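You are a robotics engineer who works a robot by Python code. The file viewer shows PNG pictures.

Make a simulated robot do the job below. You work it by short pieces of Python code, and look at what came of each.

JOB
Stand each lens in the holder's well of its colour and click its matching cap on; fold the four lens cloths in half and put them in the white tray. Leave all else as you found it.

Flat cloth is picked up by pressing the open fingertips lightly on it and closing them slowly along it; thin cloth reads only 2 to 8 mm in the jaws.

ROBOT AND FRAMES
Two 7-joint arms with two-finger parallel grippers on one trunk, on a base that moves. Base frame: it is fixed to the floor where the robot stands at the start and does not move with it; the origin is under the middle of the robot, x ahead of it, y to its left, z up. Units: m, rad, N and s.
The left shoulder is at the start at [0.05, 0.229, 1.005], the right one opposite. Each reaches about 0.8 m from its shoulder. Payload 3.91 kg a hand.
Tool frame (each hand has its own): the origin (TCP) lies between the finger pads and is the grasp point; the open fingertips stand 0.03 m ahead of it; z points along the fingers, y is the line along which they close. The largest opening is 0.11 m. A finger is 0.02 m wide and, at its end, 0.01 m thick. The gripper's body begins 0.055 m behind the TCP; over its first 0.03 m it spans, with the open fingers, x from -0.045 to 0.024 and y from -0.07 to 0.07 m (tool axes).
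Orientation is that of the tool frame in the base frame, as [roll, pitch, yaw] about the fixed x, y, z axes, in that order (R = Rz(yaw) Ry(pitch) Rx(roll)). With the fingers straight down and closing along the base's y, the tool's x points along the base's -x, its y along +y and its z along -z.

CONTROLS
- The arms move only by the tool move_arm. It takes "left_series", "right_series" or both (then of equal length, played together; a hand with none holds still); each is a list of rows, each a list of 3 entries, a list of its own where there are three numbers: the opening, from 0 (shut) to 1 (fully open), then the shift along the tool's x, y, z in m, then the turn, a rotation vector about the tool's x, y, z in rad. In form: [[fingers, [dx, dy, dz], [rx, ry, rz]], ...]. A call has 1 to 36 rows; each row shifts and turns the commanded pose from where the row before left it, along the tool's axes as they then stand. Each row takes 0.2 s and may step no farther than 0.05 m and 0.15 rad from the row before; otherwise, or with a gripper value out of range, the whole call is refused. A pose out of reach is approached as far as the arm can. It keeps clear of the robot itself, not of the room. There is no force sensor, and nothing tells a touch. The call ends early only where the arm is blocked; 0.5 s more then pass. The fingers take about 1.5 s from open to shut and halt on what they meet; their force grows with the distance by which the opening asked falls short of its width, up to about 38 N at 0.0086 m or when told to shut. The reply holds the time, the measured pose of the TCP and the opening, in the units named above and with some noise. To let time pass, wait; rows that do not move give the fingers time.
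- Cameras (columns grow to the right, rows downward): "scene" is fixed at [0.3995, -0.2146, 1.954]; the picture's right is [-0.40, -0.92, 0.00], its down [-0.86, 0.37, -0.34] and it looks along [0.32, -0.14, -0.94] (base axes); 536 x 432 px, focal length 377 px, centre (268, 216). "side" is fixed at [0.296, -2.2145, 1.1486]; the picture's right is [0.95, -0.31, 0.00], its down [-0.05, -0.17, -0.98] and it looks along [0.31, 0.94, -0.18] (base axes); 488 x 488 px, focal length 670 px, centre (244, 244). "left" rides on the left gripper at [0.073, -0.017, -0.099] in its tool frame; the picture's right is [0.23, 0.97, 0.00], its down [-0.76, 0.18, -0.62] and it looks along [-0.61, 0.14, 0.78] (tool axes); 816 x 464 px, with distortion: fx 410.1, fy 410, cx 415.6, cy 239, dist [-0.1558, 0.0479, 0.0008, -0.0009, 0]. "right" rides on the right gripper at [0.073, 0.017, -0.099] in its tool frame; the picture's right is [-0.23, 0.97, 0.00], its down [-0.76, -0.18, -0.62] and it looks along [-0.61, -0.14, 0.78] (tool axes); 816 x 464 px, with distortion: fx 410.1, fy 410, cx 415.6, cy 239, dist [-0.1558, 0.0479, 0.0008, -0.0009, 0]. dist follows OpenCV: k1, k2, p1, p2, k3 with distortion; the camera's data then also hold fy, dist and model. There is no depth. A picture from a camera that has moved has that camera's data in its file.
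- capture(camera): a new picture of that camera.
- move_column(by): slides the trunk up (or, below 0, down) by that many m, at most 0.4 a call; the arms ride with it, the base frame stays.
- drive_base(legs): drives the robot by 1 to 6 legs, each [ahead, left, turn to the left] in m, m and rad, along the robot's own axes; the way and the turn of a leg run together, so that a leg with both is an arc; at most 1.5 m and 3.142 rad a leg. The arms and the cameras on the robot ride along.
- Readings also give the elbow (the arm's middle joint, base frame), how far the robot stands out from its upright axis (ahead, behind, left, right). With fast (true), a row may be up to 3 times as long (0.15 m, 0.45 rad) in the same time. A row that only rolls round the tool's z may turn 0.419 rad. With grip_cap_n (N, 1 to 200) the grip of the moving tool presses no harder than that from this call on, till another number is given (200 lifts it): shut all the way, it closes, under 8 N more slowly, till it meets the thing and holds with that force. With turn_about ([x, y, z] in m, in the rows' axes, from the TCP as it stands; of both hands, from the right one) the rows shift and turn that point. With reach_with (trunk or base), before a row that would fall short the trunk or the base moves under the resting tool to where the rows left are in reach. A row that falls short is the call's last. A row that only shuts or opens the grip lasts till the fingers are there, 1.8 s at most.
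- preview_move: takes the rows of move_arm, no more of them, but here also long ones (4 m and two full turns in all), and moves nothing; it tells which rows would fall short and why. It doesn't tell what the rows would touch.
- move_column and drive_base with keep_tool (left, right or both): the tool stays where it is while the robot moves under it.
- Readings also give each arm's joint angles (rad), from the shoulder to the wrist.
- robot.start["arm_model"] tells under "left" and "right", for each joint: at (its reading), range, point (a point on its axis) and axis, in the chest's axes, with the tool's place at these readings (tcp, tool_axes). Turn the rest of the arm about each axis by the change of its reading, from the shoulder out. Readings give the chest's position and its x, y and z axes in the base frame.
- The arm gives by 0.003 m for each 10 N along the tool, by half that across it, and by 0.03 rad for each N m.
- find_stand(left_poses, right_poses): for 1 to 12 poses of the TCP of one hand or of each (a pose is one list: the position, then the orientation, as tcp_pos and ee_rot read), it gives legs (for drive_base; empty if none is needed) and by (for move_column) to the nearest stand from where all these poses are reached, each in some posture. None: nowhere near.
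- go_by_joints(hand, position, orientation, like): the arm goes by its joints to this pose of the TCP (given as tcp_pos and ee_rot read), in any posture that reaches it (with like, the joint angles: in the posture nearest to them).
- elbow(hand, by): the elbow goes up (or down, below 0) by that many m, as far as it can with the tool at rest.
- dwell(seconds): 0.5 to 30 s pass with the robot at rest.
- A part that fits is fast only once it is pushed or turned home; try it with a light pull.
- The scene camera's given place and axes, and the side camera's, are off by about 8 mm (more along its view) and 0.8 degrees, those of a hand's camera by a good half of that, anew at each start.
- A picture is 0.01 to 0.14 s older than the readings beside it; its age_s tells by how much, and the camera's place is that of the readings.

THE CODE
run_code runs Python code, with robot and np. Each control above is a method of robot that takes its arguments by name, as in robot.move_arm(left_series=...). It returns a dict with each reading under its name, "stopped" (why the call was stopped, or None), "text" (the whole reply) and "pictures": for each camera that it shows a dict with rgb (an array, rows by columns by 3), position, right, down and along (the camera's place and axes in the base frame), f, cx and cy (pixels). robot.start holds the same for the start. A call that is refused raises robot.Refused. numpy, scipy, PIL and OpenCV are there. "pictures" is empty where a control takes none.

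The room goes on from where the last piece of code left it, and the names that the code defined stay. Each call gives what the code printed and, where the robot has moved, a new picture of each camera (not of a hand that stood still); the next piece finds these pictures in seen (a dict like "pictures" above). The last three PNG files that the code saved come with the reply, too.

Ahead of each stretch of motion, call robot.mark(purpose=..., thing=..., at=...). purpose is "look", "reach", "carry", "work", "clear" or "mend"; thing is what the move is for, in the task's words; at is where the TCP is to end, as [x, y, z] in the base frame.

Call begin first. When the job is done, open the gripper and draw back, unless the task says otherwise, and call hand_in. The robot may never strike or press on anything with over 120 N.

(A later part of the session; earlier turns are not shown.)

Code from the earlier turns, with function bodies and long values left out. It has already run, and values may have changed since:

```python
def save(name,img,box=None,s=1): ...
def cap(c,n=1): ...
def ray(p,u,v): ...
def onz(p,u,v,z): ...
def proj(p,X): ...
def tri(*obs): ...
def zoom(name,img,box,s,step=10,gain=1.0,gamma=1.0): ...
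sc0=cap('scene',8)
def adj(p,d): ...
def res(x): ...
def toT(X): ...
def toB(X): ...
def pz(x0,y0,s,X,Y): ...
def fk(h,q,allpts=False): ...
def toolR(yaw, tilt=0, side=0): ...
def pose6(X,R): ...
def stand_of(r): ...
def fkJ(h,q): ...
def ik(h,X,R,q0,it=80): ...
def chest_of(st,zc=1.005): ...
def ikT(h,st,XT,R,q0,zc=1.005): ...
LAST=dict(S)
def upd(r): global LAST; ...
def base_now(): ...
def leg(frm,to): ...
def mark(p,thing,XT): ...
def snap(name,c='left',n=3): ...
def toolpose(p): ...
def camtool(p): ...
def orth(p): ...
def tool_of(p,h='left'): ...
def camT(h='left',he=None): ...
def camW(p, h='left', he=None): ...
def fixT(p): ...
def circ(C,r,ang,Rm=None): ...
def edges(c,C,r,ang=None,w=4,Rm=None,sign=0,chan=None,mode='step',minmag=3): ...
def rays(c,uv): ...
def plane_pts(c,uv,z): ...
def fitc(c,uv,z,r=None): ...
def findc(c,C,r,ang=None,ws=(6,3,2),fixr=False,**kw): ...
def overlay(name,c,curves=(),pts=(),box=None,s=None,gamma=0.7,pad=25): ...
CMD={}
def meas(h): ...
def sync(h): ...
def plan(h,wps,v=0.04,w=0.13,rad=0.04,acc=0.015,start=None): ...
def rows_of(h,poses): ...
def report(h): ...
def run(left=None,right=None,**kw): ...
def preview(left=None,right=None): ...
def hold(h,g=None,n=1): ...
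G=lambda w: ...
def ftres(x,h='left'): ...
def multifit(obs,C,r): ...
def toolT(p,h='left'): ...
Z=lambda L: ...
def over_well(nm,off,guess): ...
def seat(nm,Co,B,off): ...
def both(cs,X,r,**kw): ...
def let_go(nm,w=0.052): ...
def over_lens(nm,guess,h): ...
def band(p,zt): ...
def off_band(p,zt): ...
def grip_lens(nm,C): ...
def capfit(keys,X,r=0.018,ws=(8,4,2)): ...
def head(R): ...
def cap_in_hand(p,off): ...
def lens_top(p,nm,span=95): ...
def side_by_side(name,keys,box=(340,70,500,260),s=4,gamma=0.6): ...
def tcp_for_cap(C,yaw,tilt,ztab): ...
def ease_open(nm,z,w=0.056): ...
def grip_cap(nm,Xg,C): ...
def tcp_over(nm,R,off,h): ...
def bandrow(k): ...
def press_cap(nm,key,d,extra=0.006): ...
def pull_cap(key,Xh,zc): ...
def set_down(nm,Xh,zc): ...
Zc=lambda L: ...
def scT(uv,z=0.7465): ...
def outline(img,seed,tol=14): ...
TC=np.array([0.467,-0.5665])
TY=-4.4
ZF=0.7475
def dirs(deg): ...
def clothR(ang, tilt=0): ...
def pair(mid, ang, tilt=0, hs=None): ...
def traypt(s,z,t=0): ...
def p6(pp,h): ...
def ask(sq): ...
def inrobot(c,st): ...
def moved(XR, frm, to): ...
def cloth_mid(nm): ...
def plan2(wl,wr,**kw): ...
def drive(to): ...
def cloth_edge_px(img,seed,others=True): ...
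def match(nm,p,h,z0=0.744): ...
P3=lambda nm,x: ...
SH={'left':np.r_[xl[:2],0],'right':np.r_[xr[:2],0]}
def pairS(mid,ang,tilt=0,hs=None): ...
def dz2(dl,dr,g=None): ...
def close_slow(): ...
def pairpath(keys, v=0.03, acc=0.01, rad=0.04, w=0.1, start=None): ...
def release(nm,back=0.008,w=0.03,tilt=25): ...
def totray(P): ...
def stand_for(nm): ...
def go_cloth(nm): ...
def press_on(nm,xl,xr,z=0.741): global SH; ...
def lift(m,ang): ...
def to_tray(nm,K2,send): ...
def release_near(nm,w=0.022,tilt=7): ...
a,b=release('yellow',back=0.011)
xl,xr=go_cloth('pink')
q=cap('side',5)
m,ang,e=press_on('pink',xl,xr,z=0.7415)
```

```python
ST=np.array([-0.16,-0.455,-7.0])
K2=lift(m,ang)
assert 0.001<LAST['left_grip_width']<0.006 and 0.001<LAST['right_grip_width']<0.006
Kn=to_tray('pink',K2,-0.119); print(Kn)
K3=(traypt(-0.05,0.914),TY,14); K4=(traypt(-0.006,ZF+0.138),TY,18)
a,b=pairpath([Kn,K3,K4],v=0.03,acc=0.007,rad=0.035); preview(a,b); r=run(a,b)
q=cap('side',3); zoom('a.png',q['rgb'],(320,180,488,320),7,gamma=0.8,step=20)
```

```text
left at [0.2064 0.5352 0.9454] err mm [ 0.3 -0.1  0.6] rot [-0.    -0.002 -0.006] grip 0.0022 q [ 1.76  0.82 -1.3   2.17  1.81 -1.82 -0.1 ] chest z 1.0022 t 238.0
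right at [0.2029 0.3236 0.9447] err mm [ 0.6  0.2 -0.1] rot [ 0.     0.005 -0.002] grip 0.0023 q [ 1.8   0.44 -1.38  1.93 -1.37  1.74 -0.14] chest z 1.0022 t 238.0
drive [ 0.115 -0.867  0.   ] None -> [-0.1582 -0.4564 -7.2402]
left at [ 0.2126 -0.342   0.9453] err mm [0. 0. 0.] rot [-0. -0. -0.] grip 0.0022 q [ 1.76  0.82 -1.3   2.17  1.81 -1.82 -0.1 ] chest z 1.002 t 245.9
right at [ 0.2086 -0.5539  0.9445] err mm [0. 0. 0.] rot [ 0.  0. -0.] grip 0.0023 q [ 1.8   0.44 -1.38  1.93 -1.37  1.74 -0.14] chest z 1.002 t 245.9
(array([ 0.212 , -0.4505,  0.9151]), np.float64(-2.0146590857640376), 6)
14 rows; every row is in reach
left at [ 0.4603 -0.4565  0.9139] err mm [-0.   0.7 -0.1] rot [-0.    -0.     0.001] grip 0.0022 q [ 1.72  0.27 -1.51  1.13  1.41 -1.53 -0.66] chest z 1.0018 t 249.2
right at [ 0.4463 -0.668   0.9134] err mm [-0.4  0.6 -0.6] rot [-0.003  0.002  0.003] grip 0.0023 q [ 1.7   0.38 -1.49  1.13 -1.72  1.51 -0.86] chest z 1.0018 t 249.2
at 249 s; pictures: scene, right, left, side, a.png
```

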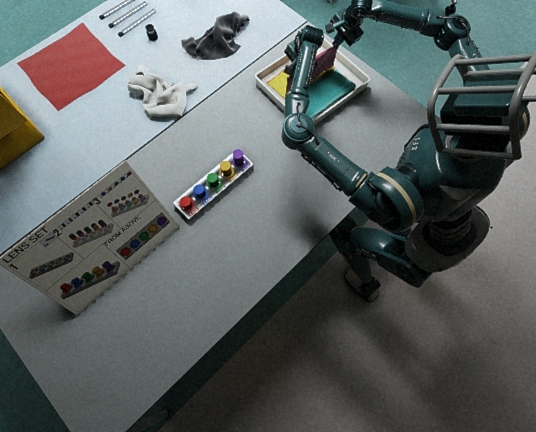

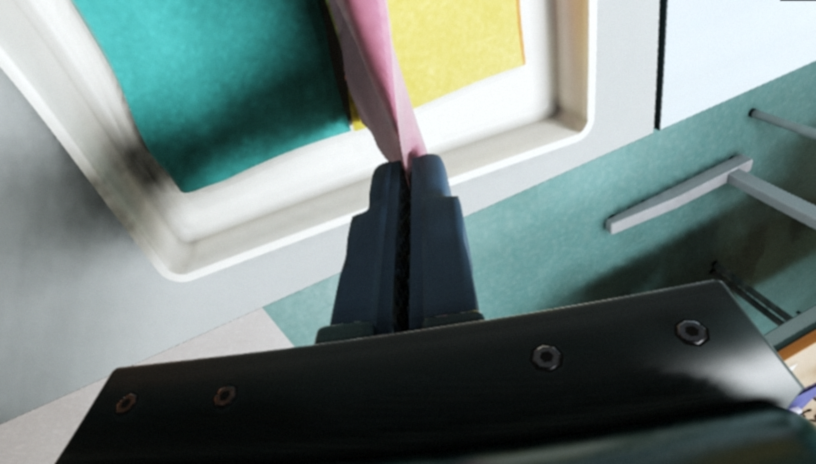

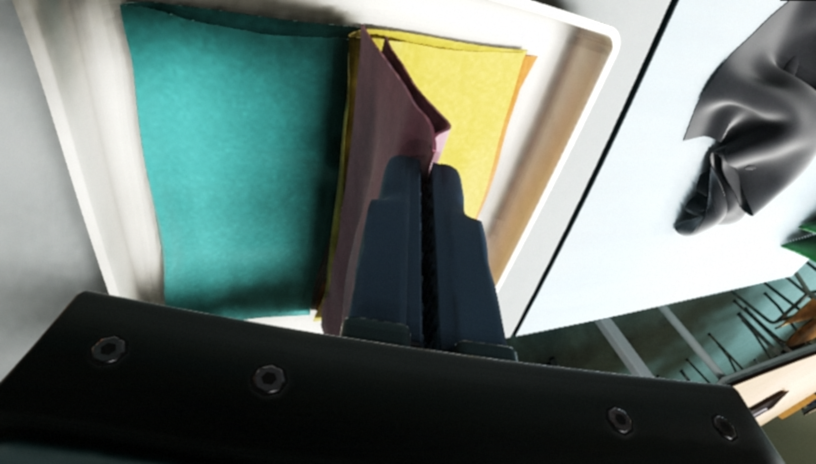

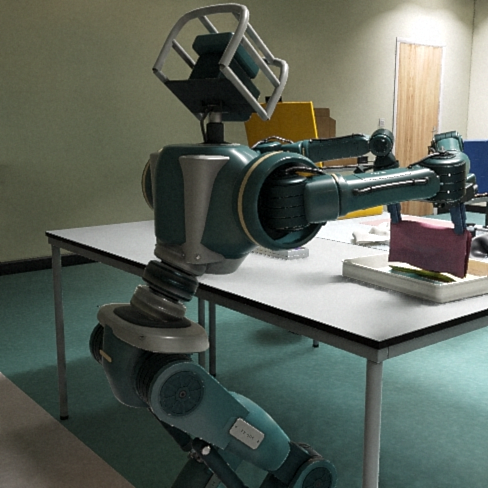

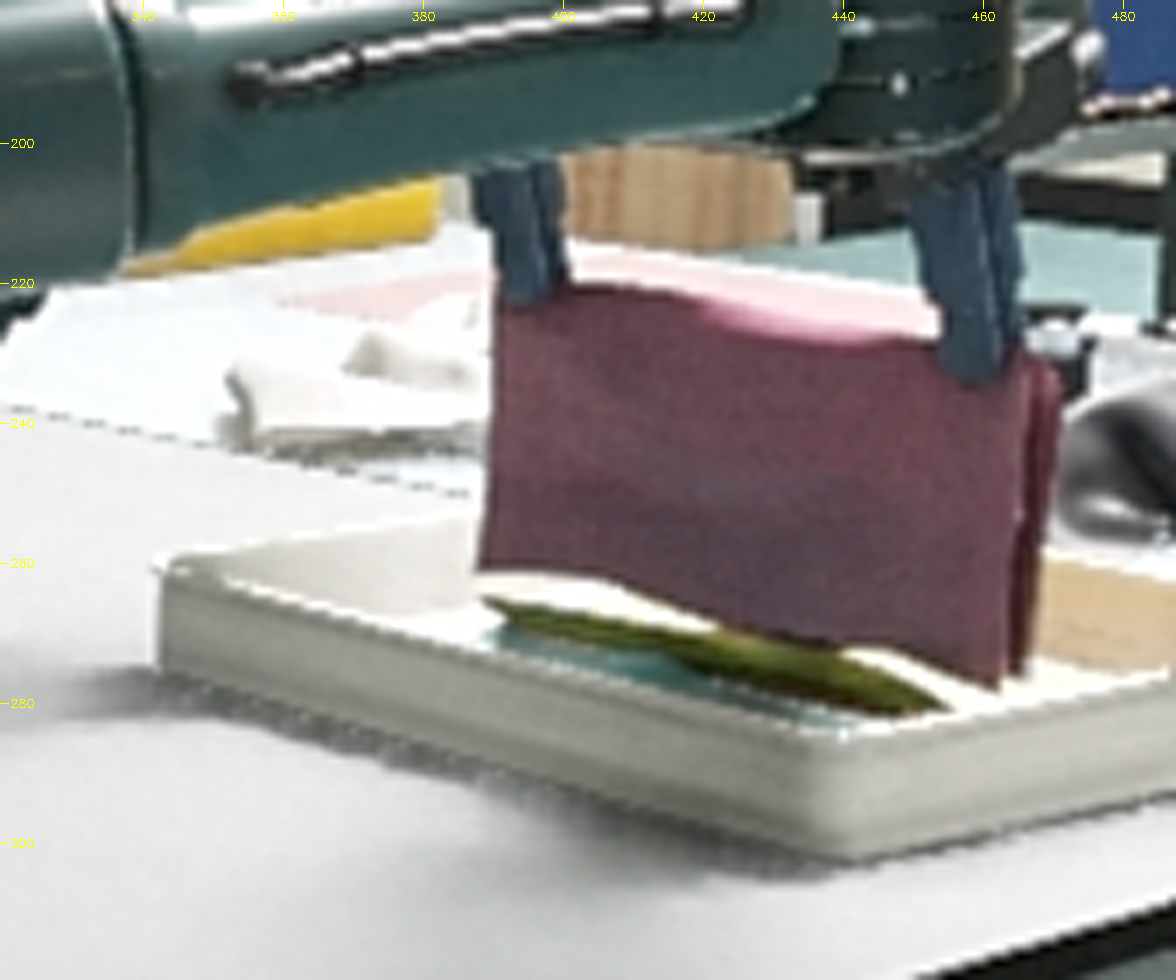

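```python
K5=(traypt(-0.021,ZF+0.122),TY,17); K6=(traypt(-0.045,ZF+0.102),TY,15); K7=(traypt(-0.070,ZF+0.076),TY,13)
a,b=pairpath([K4,K5,K6,K7],v=0.014,acc=0.007,rad=0.02); r=run(a,b)
pl=snap('pk_midL','left',2); pr=snap('pk_midR','right',2)
zoom('a.png',pl['rgb'],(360,20,580,200),5,gamma=0.8,step=20)
zoom('b.png',pr['rgb'],(330,0,560,200),5,gamma=0.9,step=20)
```

```text
left at [ 0.3986 -0.4521  0.8523] err mm [-0.4  0.4 -0.4] rot [-0.002 -0.002  0.005] grip 0.0022 q [ 1.62  0.38 -1.52  1.43  1.4  -1.53 -0.47] chest z 1.0018 t 252.0
right at [ 0.385  -0.6636  0.8521] err mm [-0.4  0.3 -0.6] rot [-0.003  0.004  0.001] grip 0.0023 q [ 1.61  0.52 -1.52  1.44 -1.72  1.51 -0.69] chest z 1.0018 t 252.0
at 252 s; pictures: scene, right, left, side, a.png, b.png
```

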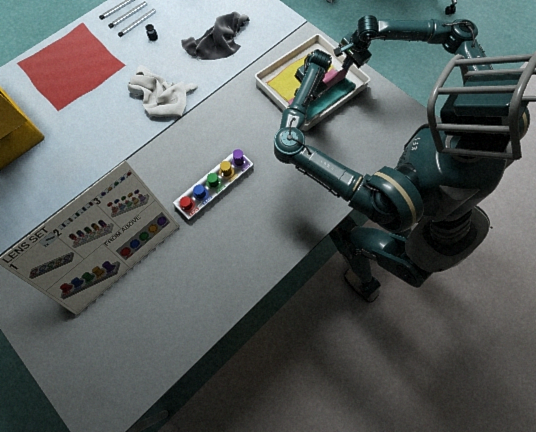

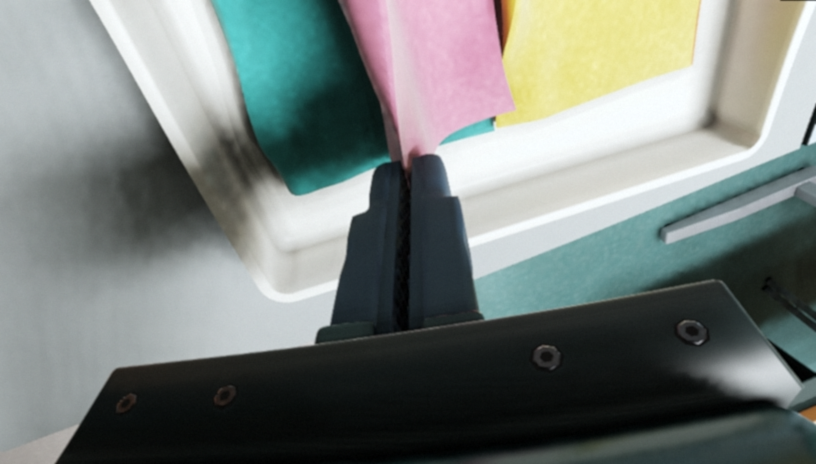

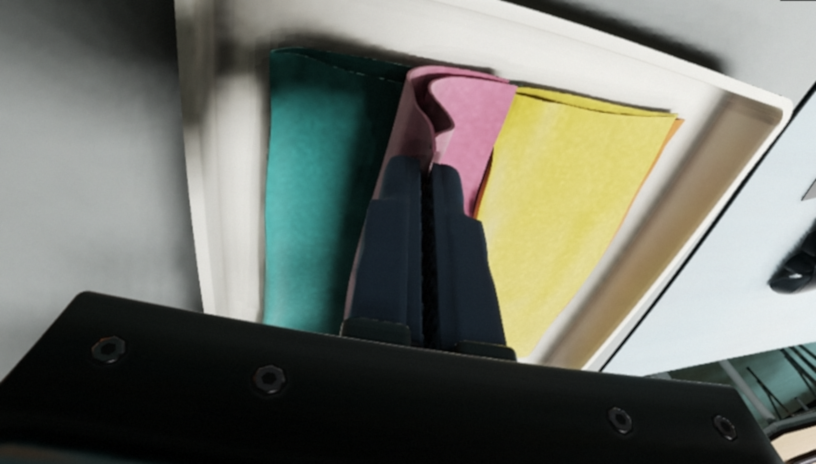

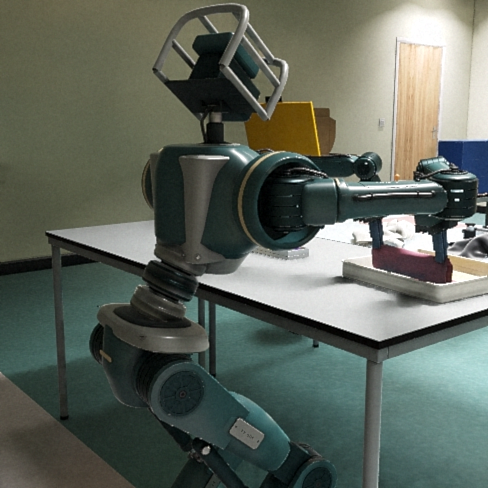

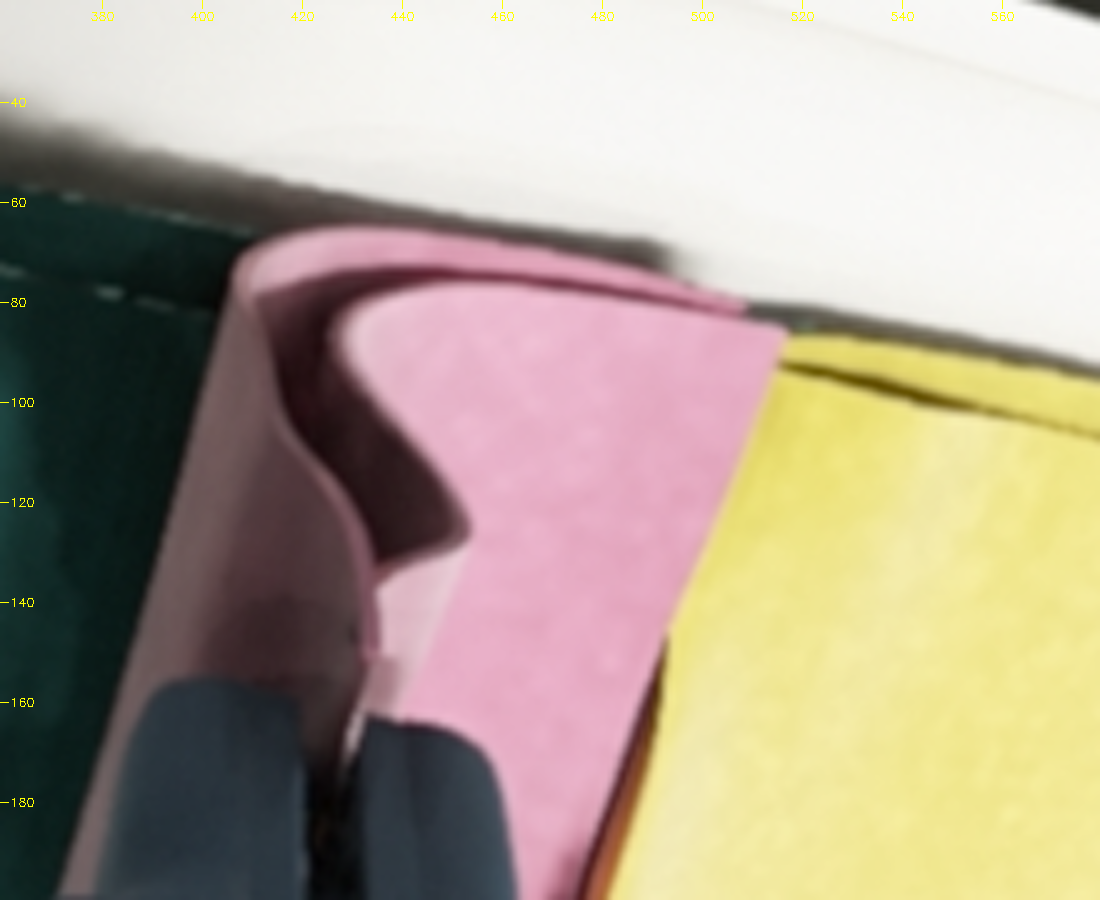

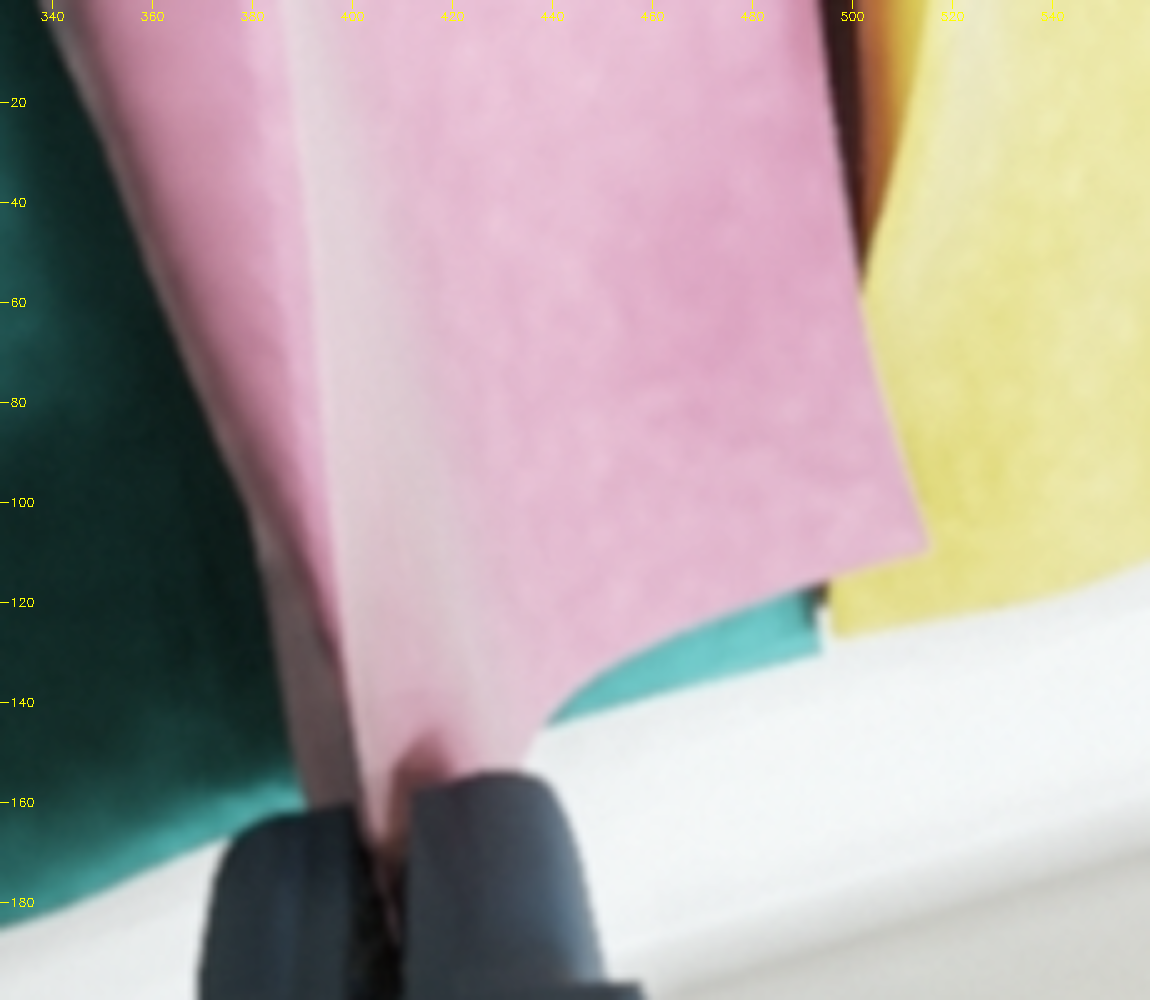

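```python
K8=(traypt(-0.098,ZF+0.045),TY,10); K9=(traypt(-0.116,ZF+0.018),TY,8)
a,b=pairpath([K7,K8,K9],v=0.015,acc=0.008,rad=0.015); r=run(a,b)
```

```text
left at [ 0.3558 -0.4485  0.7953] err mm [0.1 0.7 0.1] rot [-0.003  0.002 -0.001] grip 0.0022 q [ 1.51  0.42 -1.55  1.56  1.39 -1.51 -0.38] chest z 1.0018 t 254.0
right at [ 0.3419 -0.6601  0.7956] err mm [-0.1  0.5  0.4] rot [ 0.002 -0.002  0.005] grip 0.0023 q [ 1.52  0.58 -1.55  1.59 -1.73  1.48 -0.61] chest z 1.0018 t 254.0
at 254 s; pictures: scene, right, left, side
```

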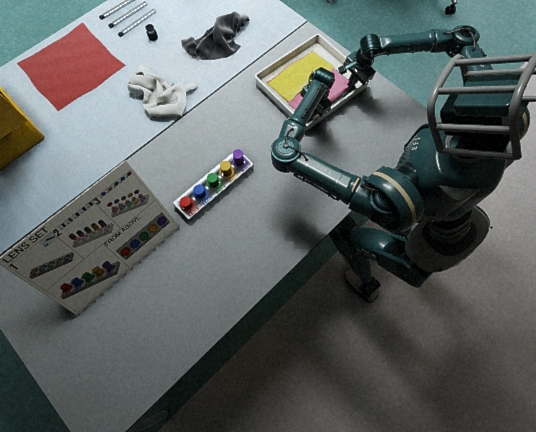

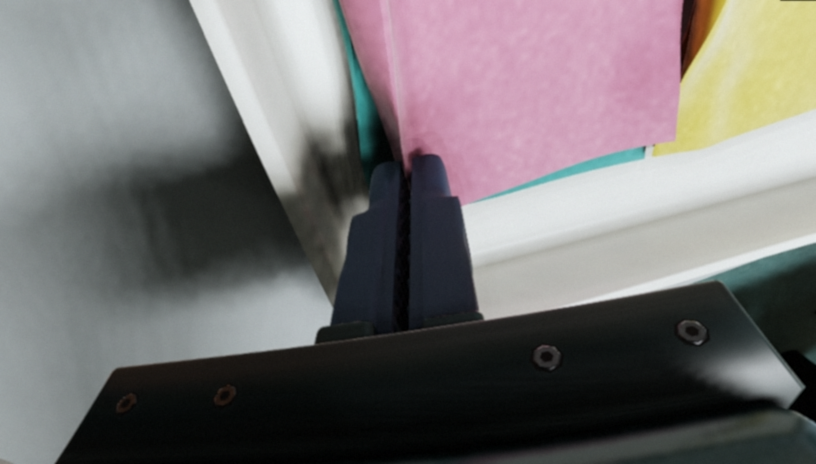

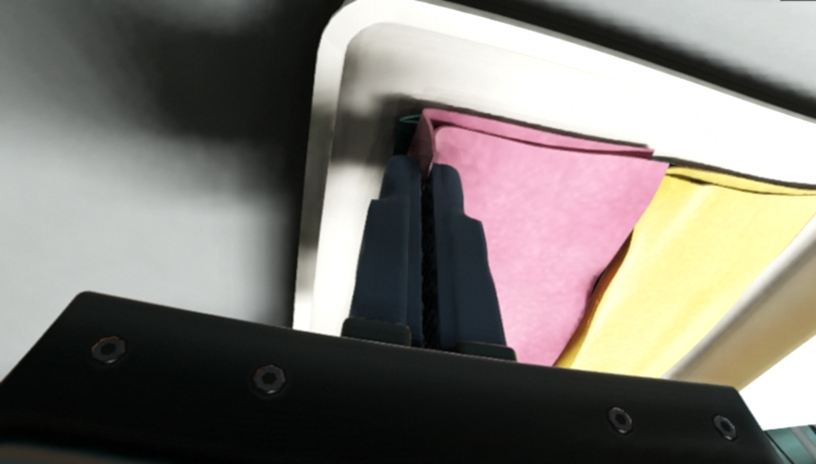

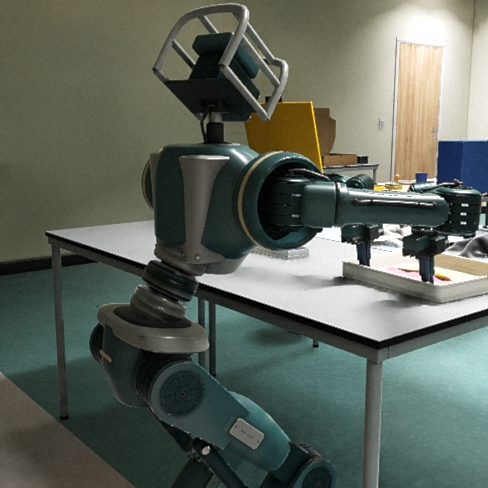

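```python
a,b=release_near('pink',w=0.024,tilt=8); r=run(a,b)
pl=snap('pk_doneL','left',3); pr=snap('pk_doneR','right',3)
zoom('a.png',pl['rgb'],(330,20,816,260),3,gamma=1.0,step=20)
zoom('b.png',pr['rgb'],(300,0,816,220),3,gamma=1.0,step=20)
```

```text
left at [ 0.356  -0.4483  0.8565] err mm [ 0.2  0.9 -0.4] rot [-0.001  0.002 -0.001] grip 0.0242 q [ 1.61  0.42 -1.5   1.55  1.48 -1.61 -0.39] chest z 1.0031 t 256.6
right at [ 0.3417 -0.6594  0.8573] err mm [-0.3  1.1  0.4] rot [-0.002  0.002  0.005] grip 0.0235 q [ 1.63  0.57 -1.52  1.58 -1.63  1.57 -0.62] chest z 1.0031 t 256.6
at 257 s; pictures: scene, right, left, side, a.png, b.png
```

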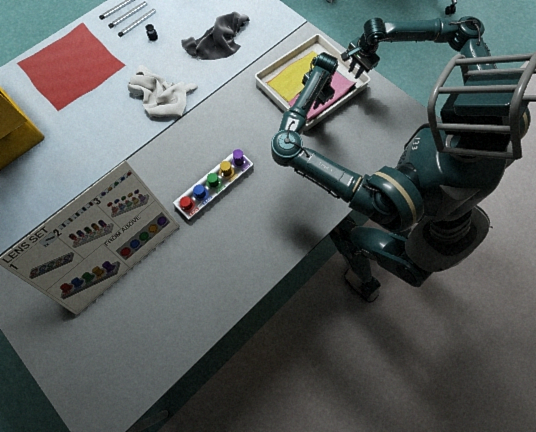

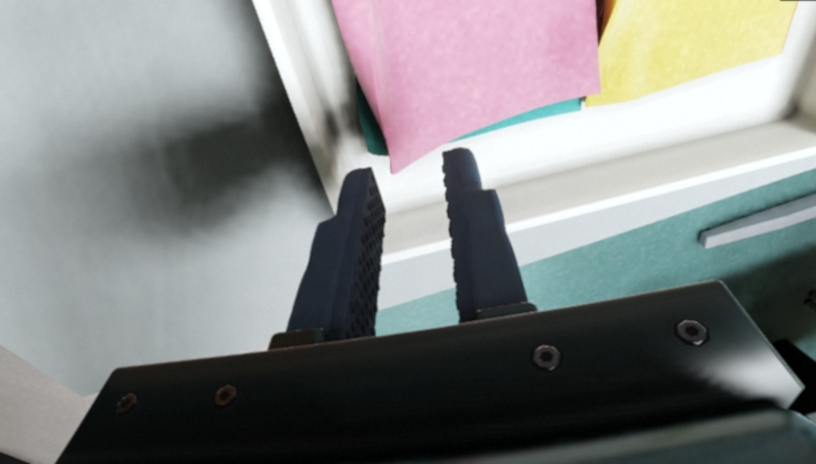

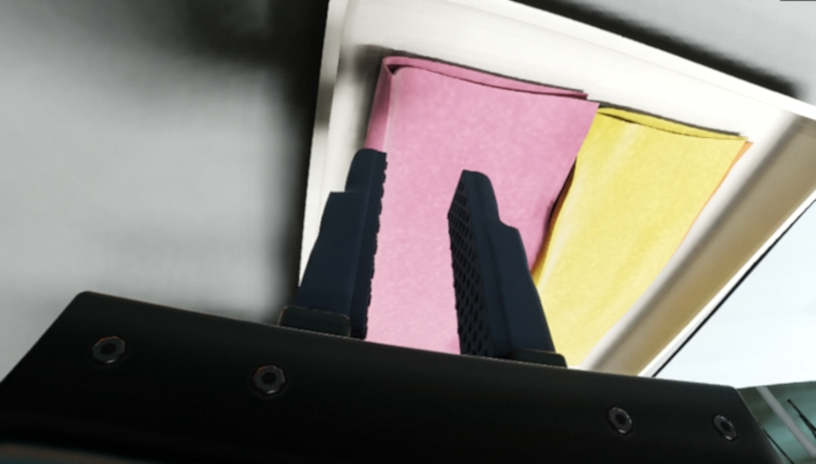

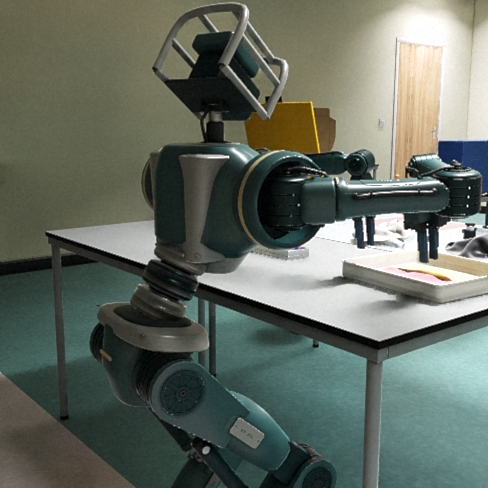

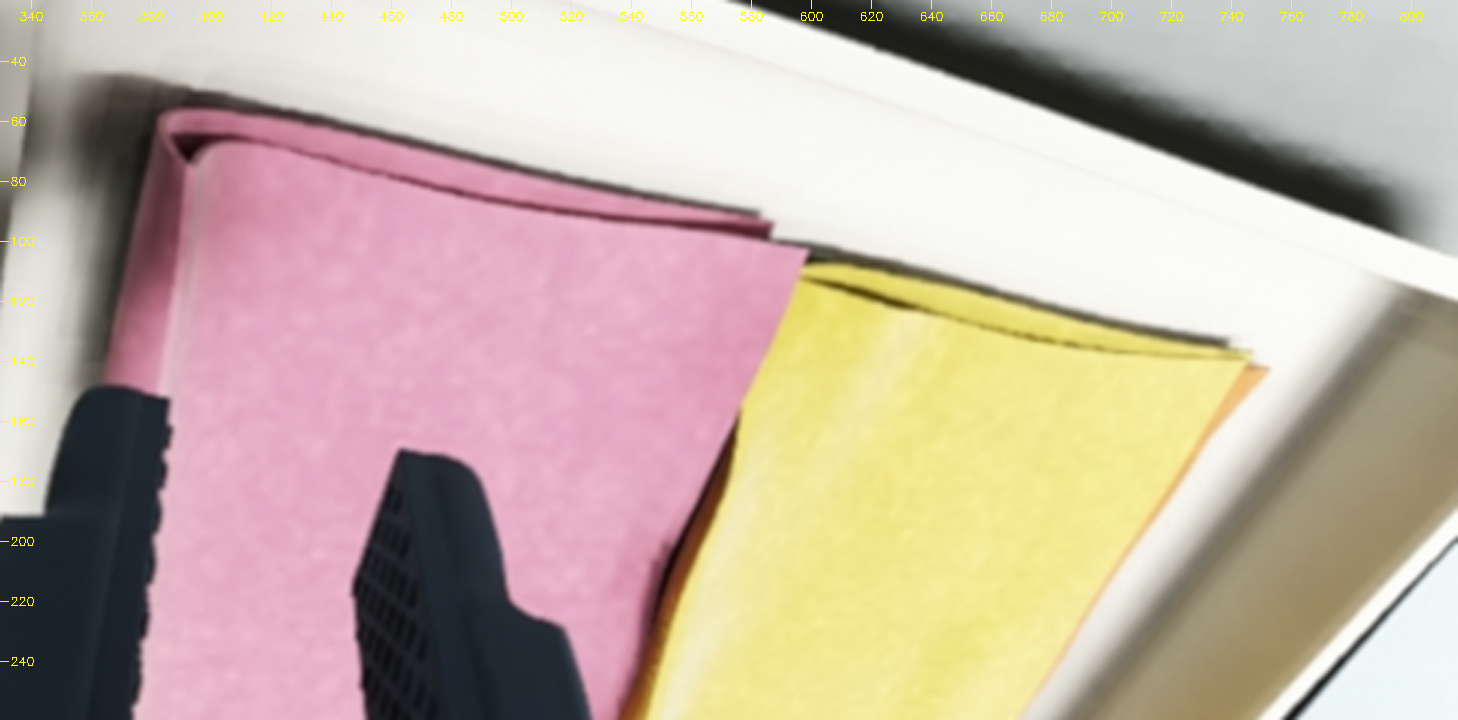

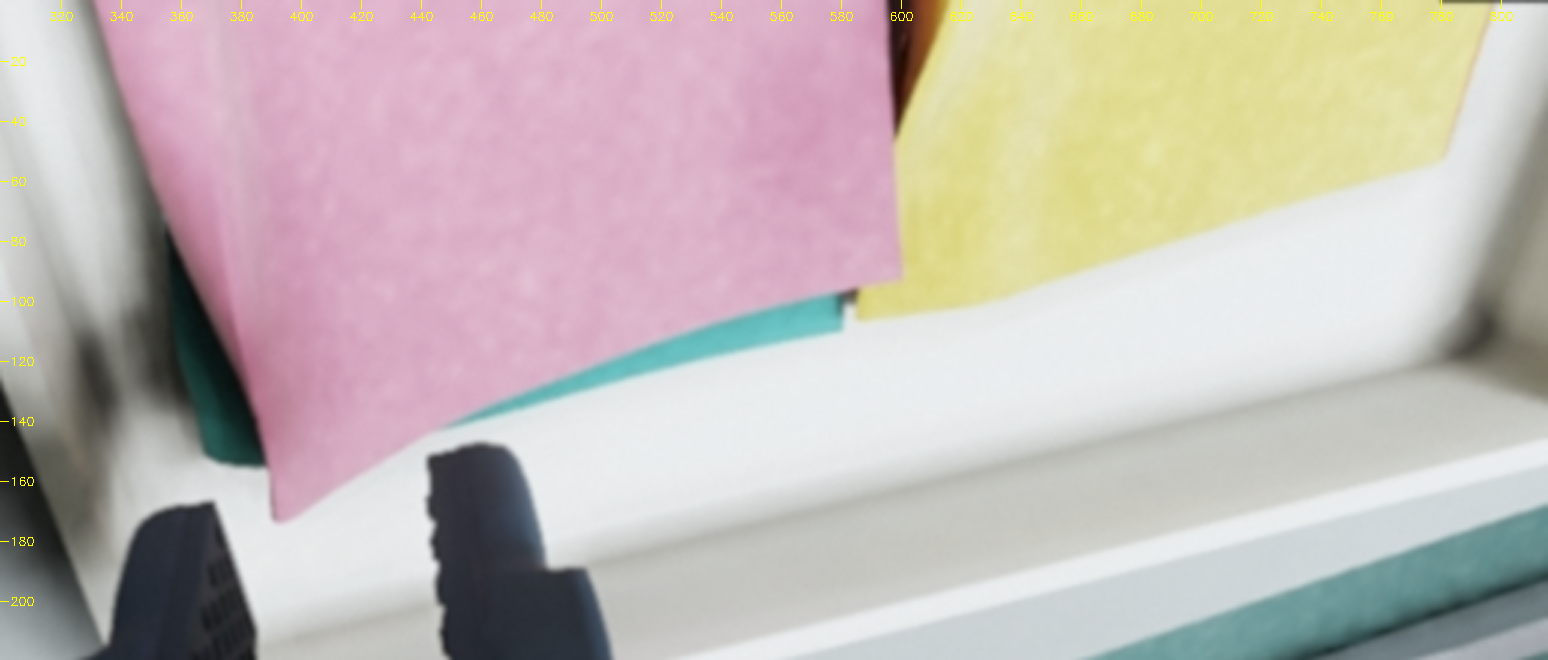

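```python
f_,l_=dirs(TY)
def on_t(p,h,uv,t):
    c=camW(p,h); o=c['position']-SH[h]; d=rays(c,[uv])[0]; k=(t-(o-np.r_[TC,0])@l_)/(d@l_); P=o+k*d; return totray(P)[0],round(P[2]-ZF,4)
for t in(-0.120,-0.123,-0.126): print('right fold tip',t,on_t(pr,'right',(392,173),t),'teal fold',on_t(pr,'right',(370,153),t))
for t in(0.120,0.123,0.126): print('left fold tip',t,on_t(pl,'left',(393,74),t))
q=cap('side',6); zoom('a.png',q['rgb'],(335,235,488,310),9,gamma=1.3,step=20)
q=cap('scene',6); zoom('b.png',q['rgb'],(240,20,390,140),7)
```

```text
right fold tip -0.12 (array([-0.1243, -0.12  ]), np.float64(0.0367)) teal fold (array([-0.1338, -0.12  ]), np.float64(0.0086))
right fold tip -0.123 (array([-0.1246, -0.123 ]), np.float64(0.0311)) teal fold (array([-0.1344, -0.123 ]), np.float64(0.0021))
right fold tip -0.126 (array([-0.1248, -0.126 ]), np.float64(0.0255)) teal fold (array([-0.135, -0.126]), np.float64(-0.0045))
left fold tip 0.12 (array([-0.1222,  0.12  ]), np.float64(0.01))
left fold tip 0.123 (array([-0.1237,  0.123 ]), np.float64(0.0198))
left fold tip 0.126 (array([-0.1252,  0.126 ]), np.float64(0.0296))
at 257 s; pictures: a.png, b.png
```

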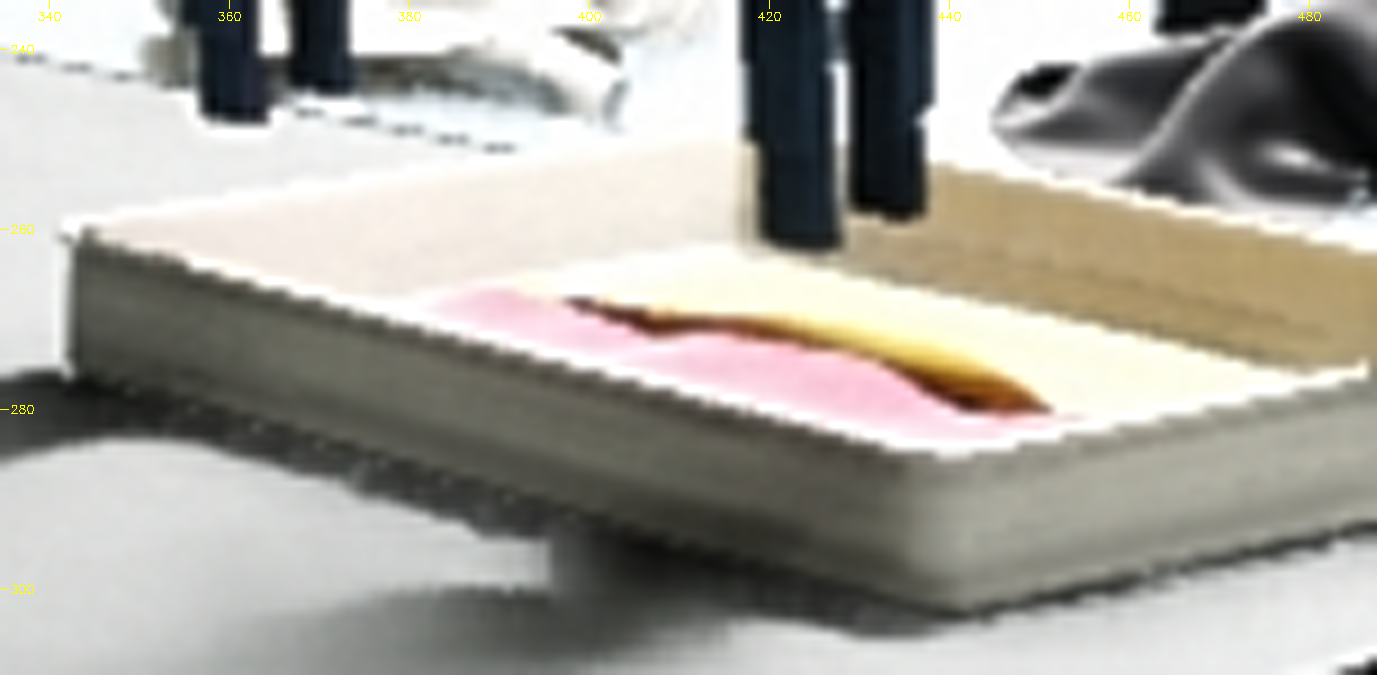

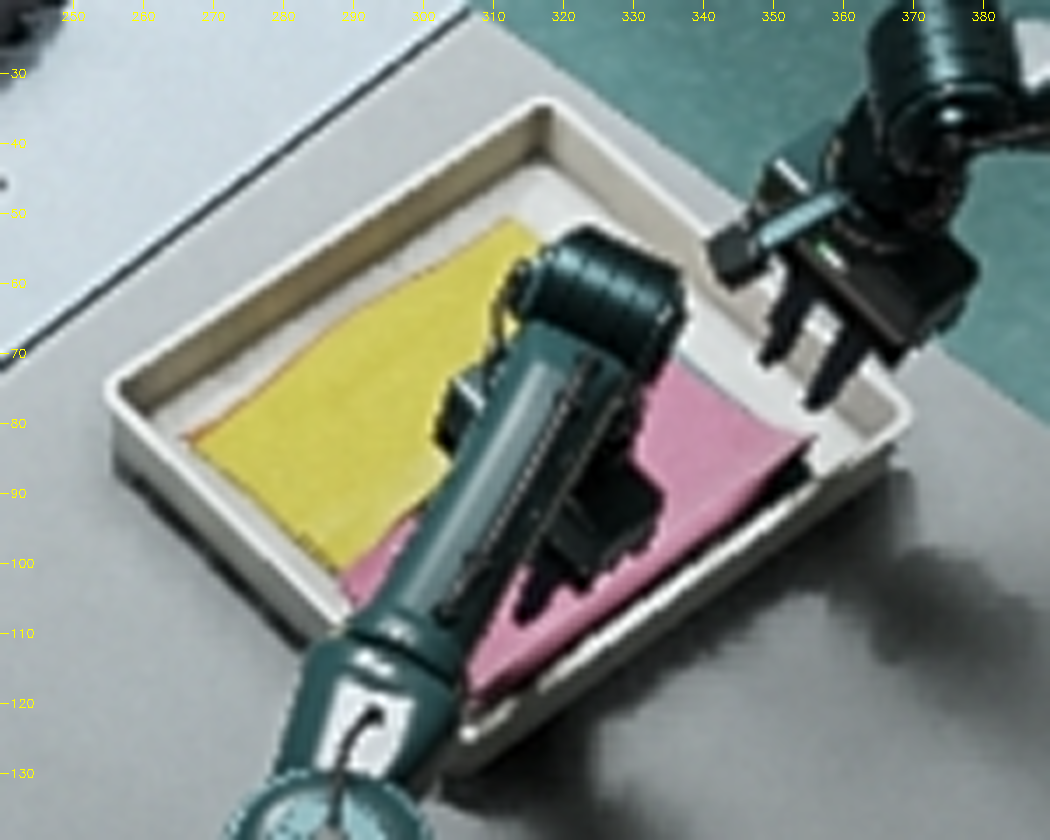

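```python
pp=pair([0.19,-0.50,0.90],-7,0,hs=0.15)
mark('clear','pink cloth',pp['left'][0])
wl=[(CMD['left'][0]+[-0.03,0.01,0.045],None,G(0.06)),(*pp['left'],1.0)]
wr=[(CMD['right'][0]+[-0.03,0.0,0.045],None,G(0.06)),(*pp['right'],1.0)]
a,b=plan2(wl,wr,v=0.035,w=0.12,rad=0.04); preview(a,b); r=run(a,b)
sc2=cap('scene',8); sd2=cap('side',8)
zoom('a.png',sc2['rgb'],(160,20,390,235),5.5,step=20)
zoom('b.png',sd2['rgb'],(200,200,488,320),5.5,step=20,gamma=1.2)
A=sc0['rgb']; Bm=sc2['rgb']; g=np.median(A[20:120,20:120])/np.median(Bm[20:120,20:120])
save('c.png',np.clip(np.abs(A-Bm*g)*3,0,255),None,2)
```

```text
8 rows; every row is in reach
left at [ 0.2078 -0.3507  0.93  ] err mm [-0.5  0.5 -0. ] rot [-0.    -0.002  0.006] grip 0.1099 q [ 1.72  0.79 -1.32  2.13  1.86 -1.81 -0.18] chest z 1.0026 t 258.7
right at [ 0.1717 -0.6484  0.9299] err mm [ 0.   0.5 -0.1] rot [-0.004  0.002 -0.001] grip 0.11 q [ 1.76  0.77 -1.37  2.11 -1.27  1.78 -0.18] chest z 1.0026 t 258.7
at 259 s; pictures: scene, right, left, side, a.png, b.png, c.png
```

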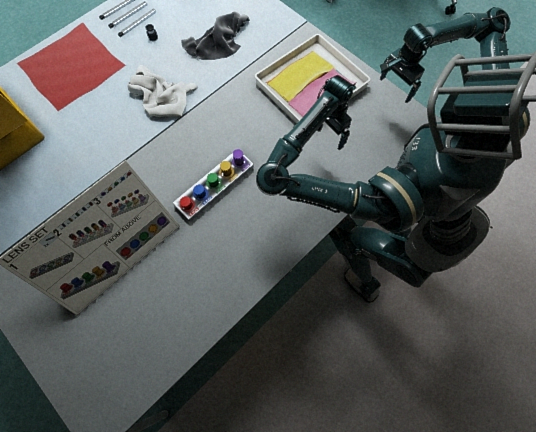

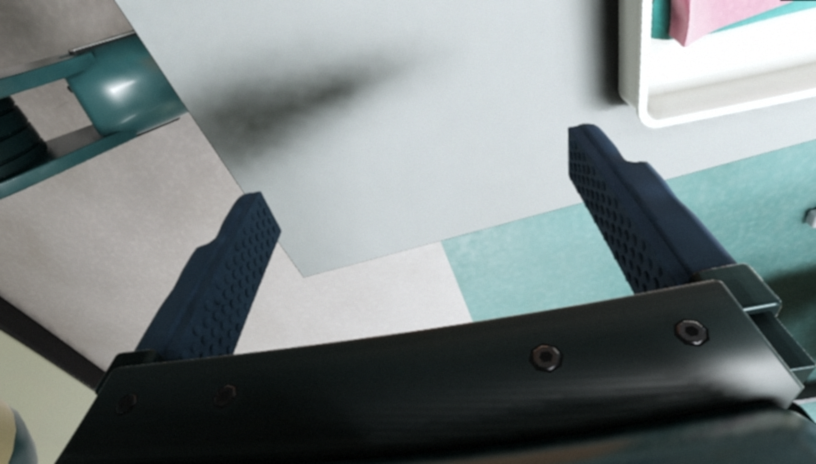

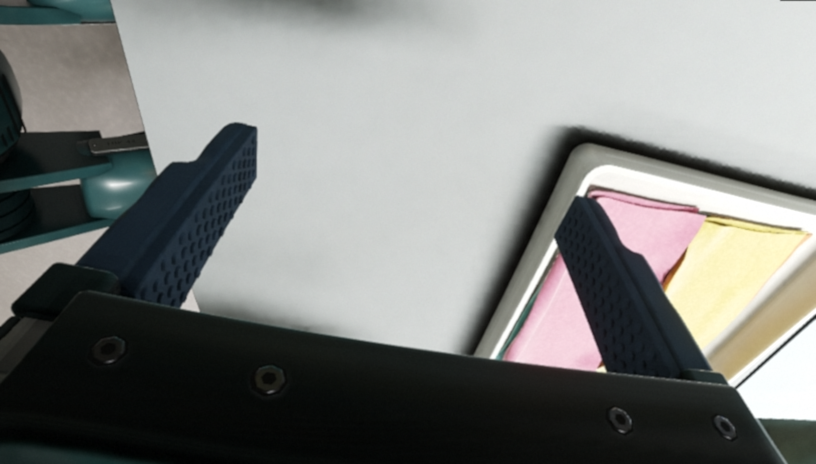

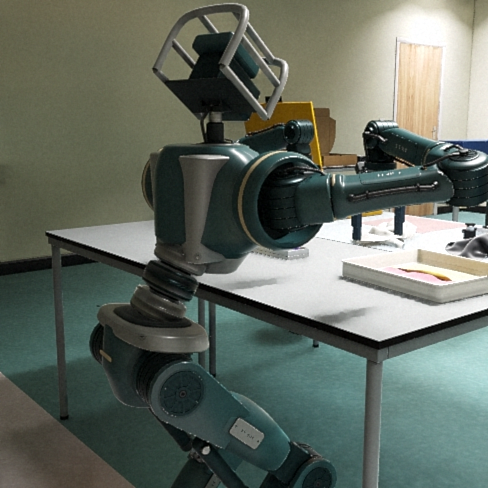

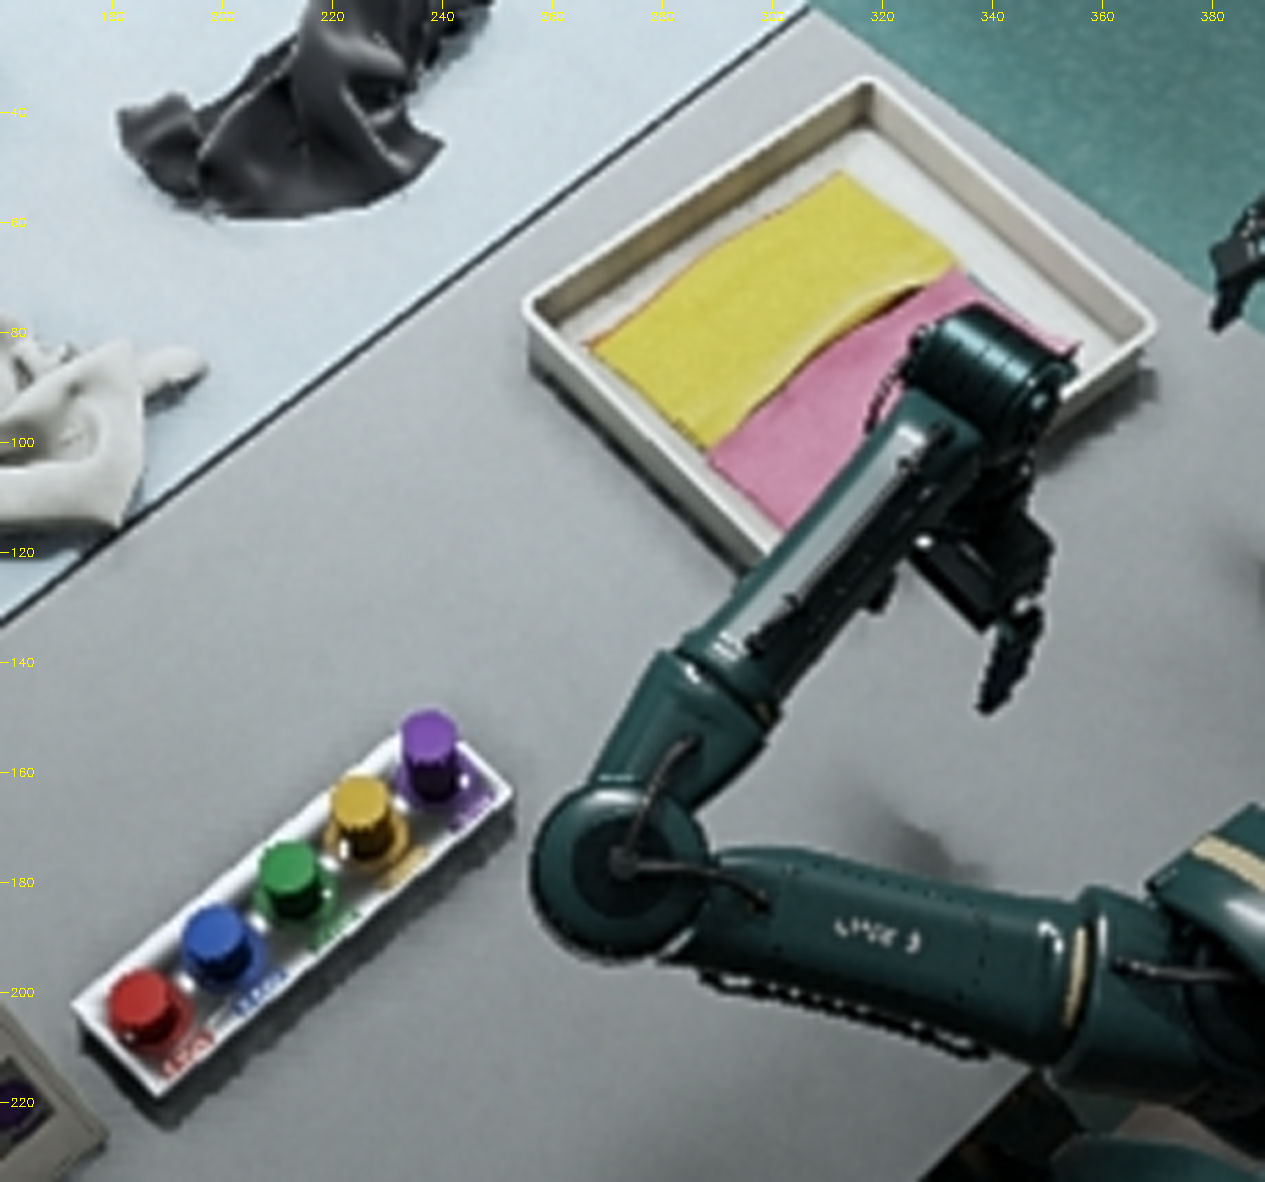

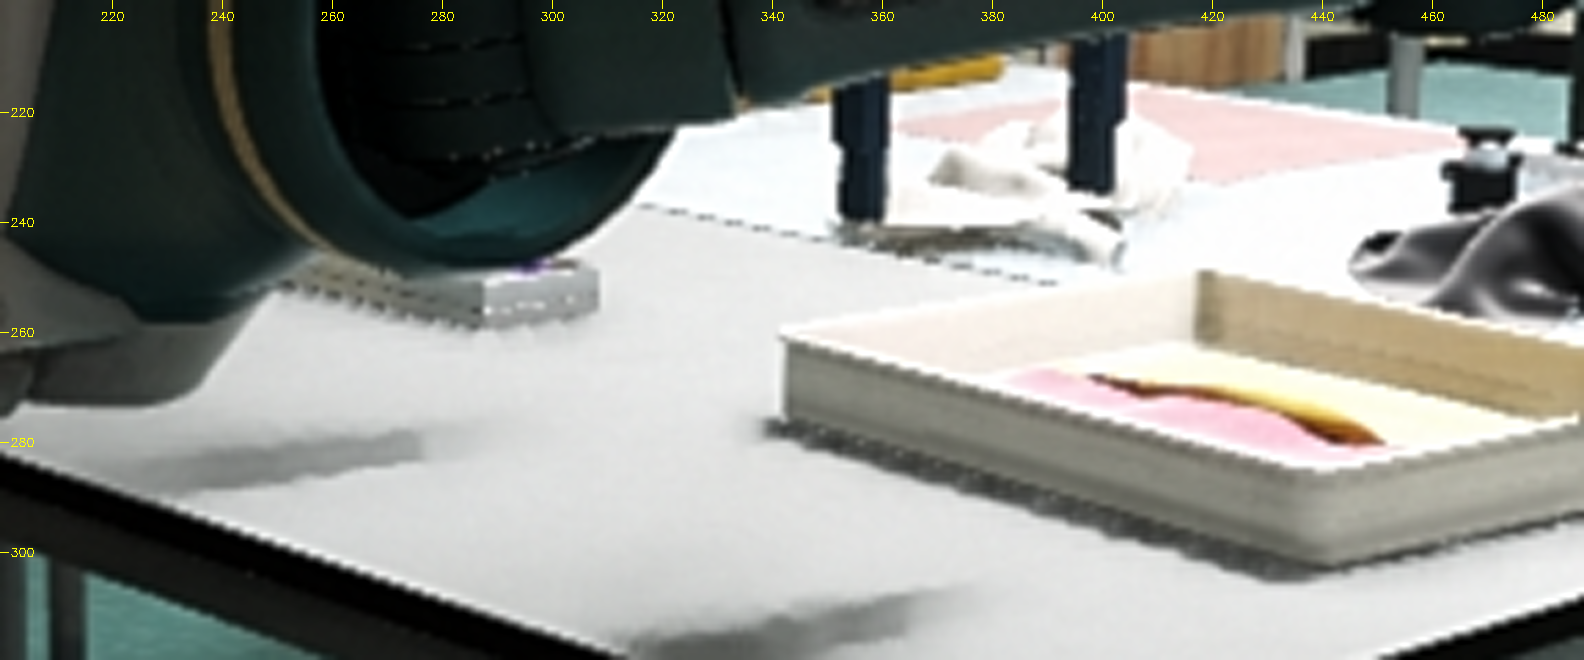

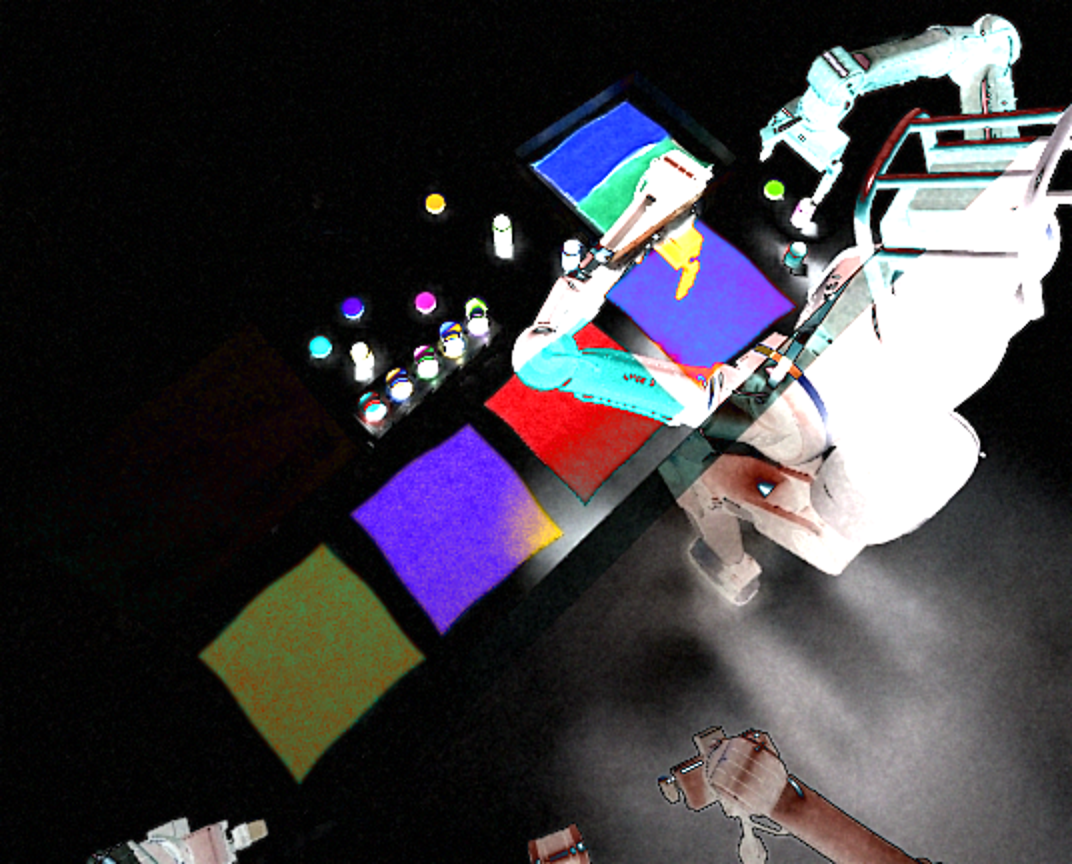

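Request:
hand_in()

```text
Handed in.
```

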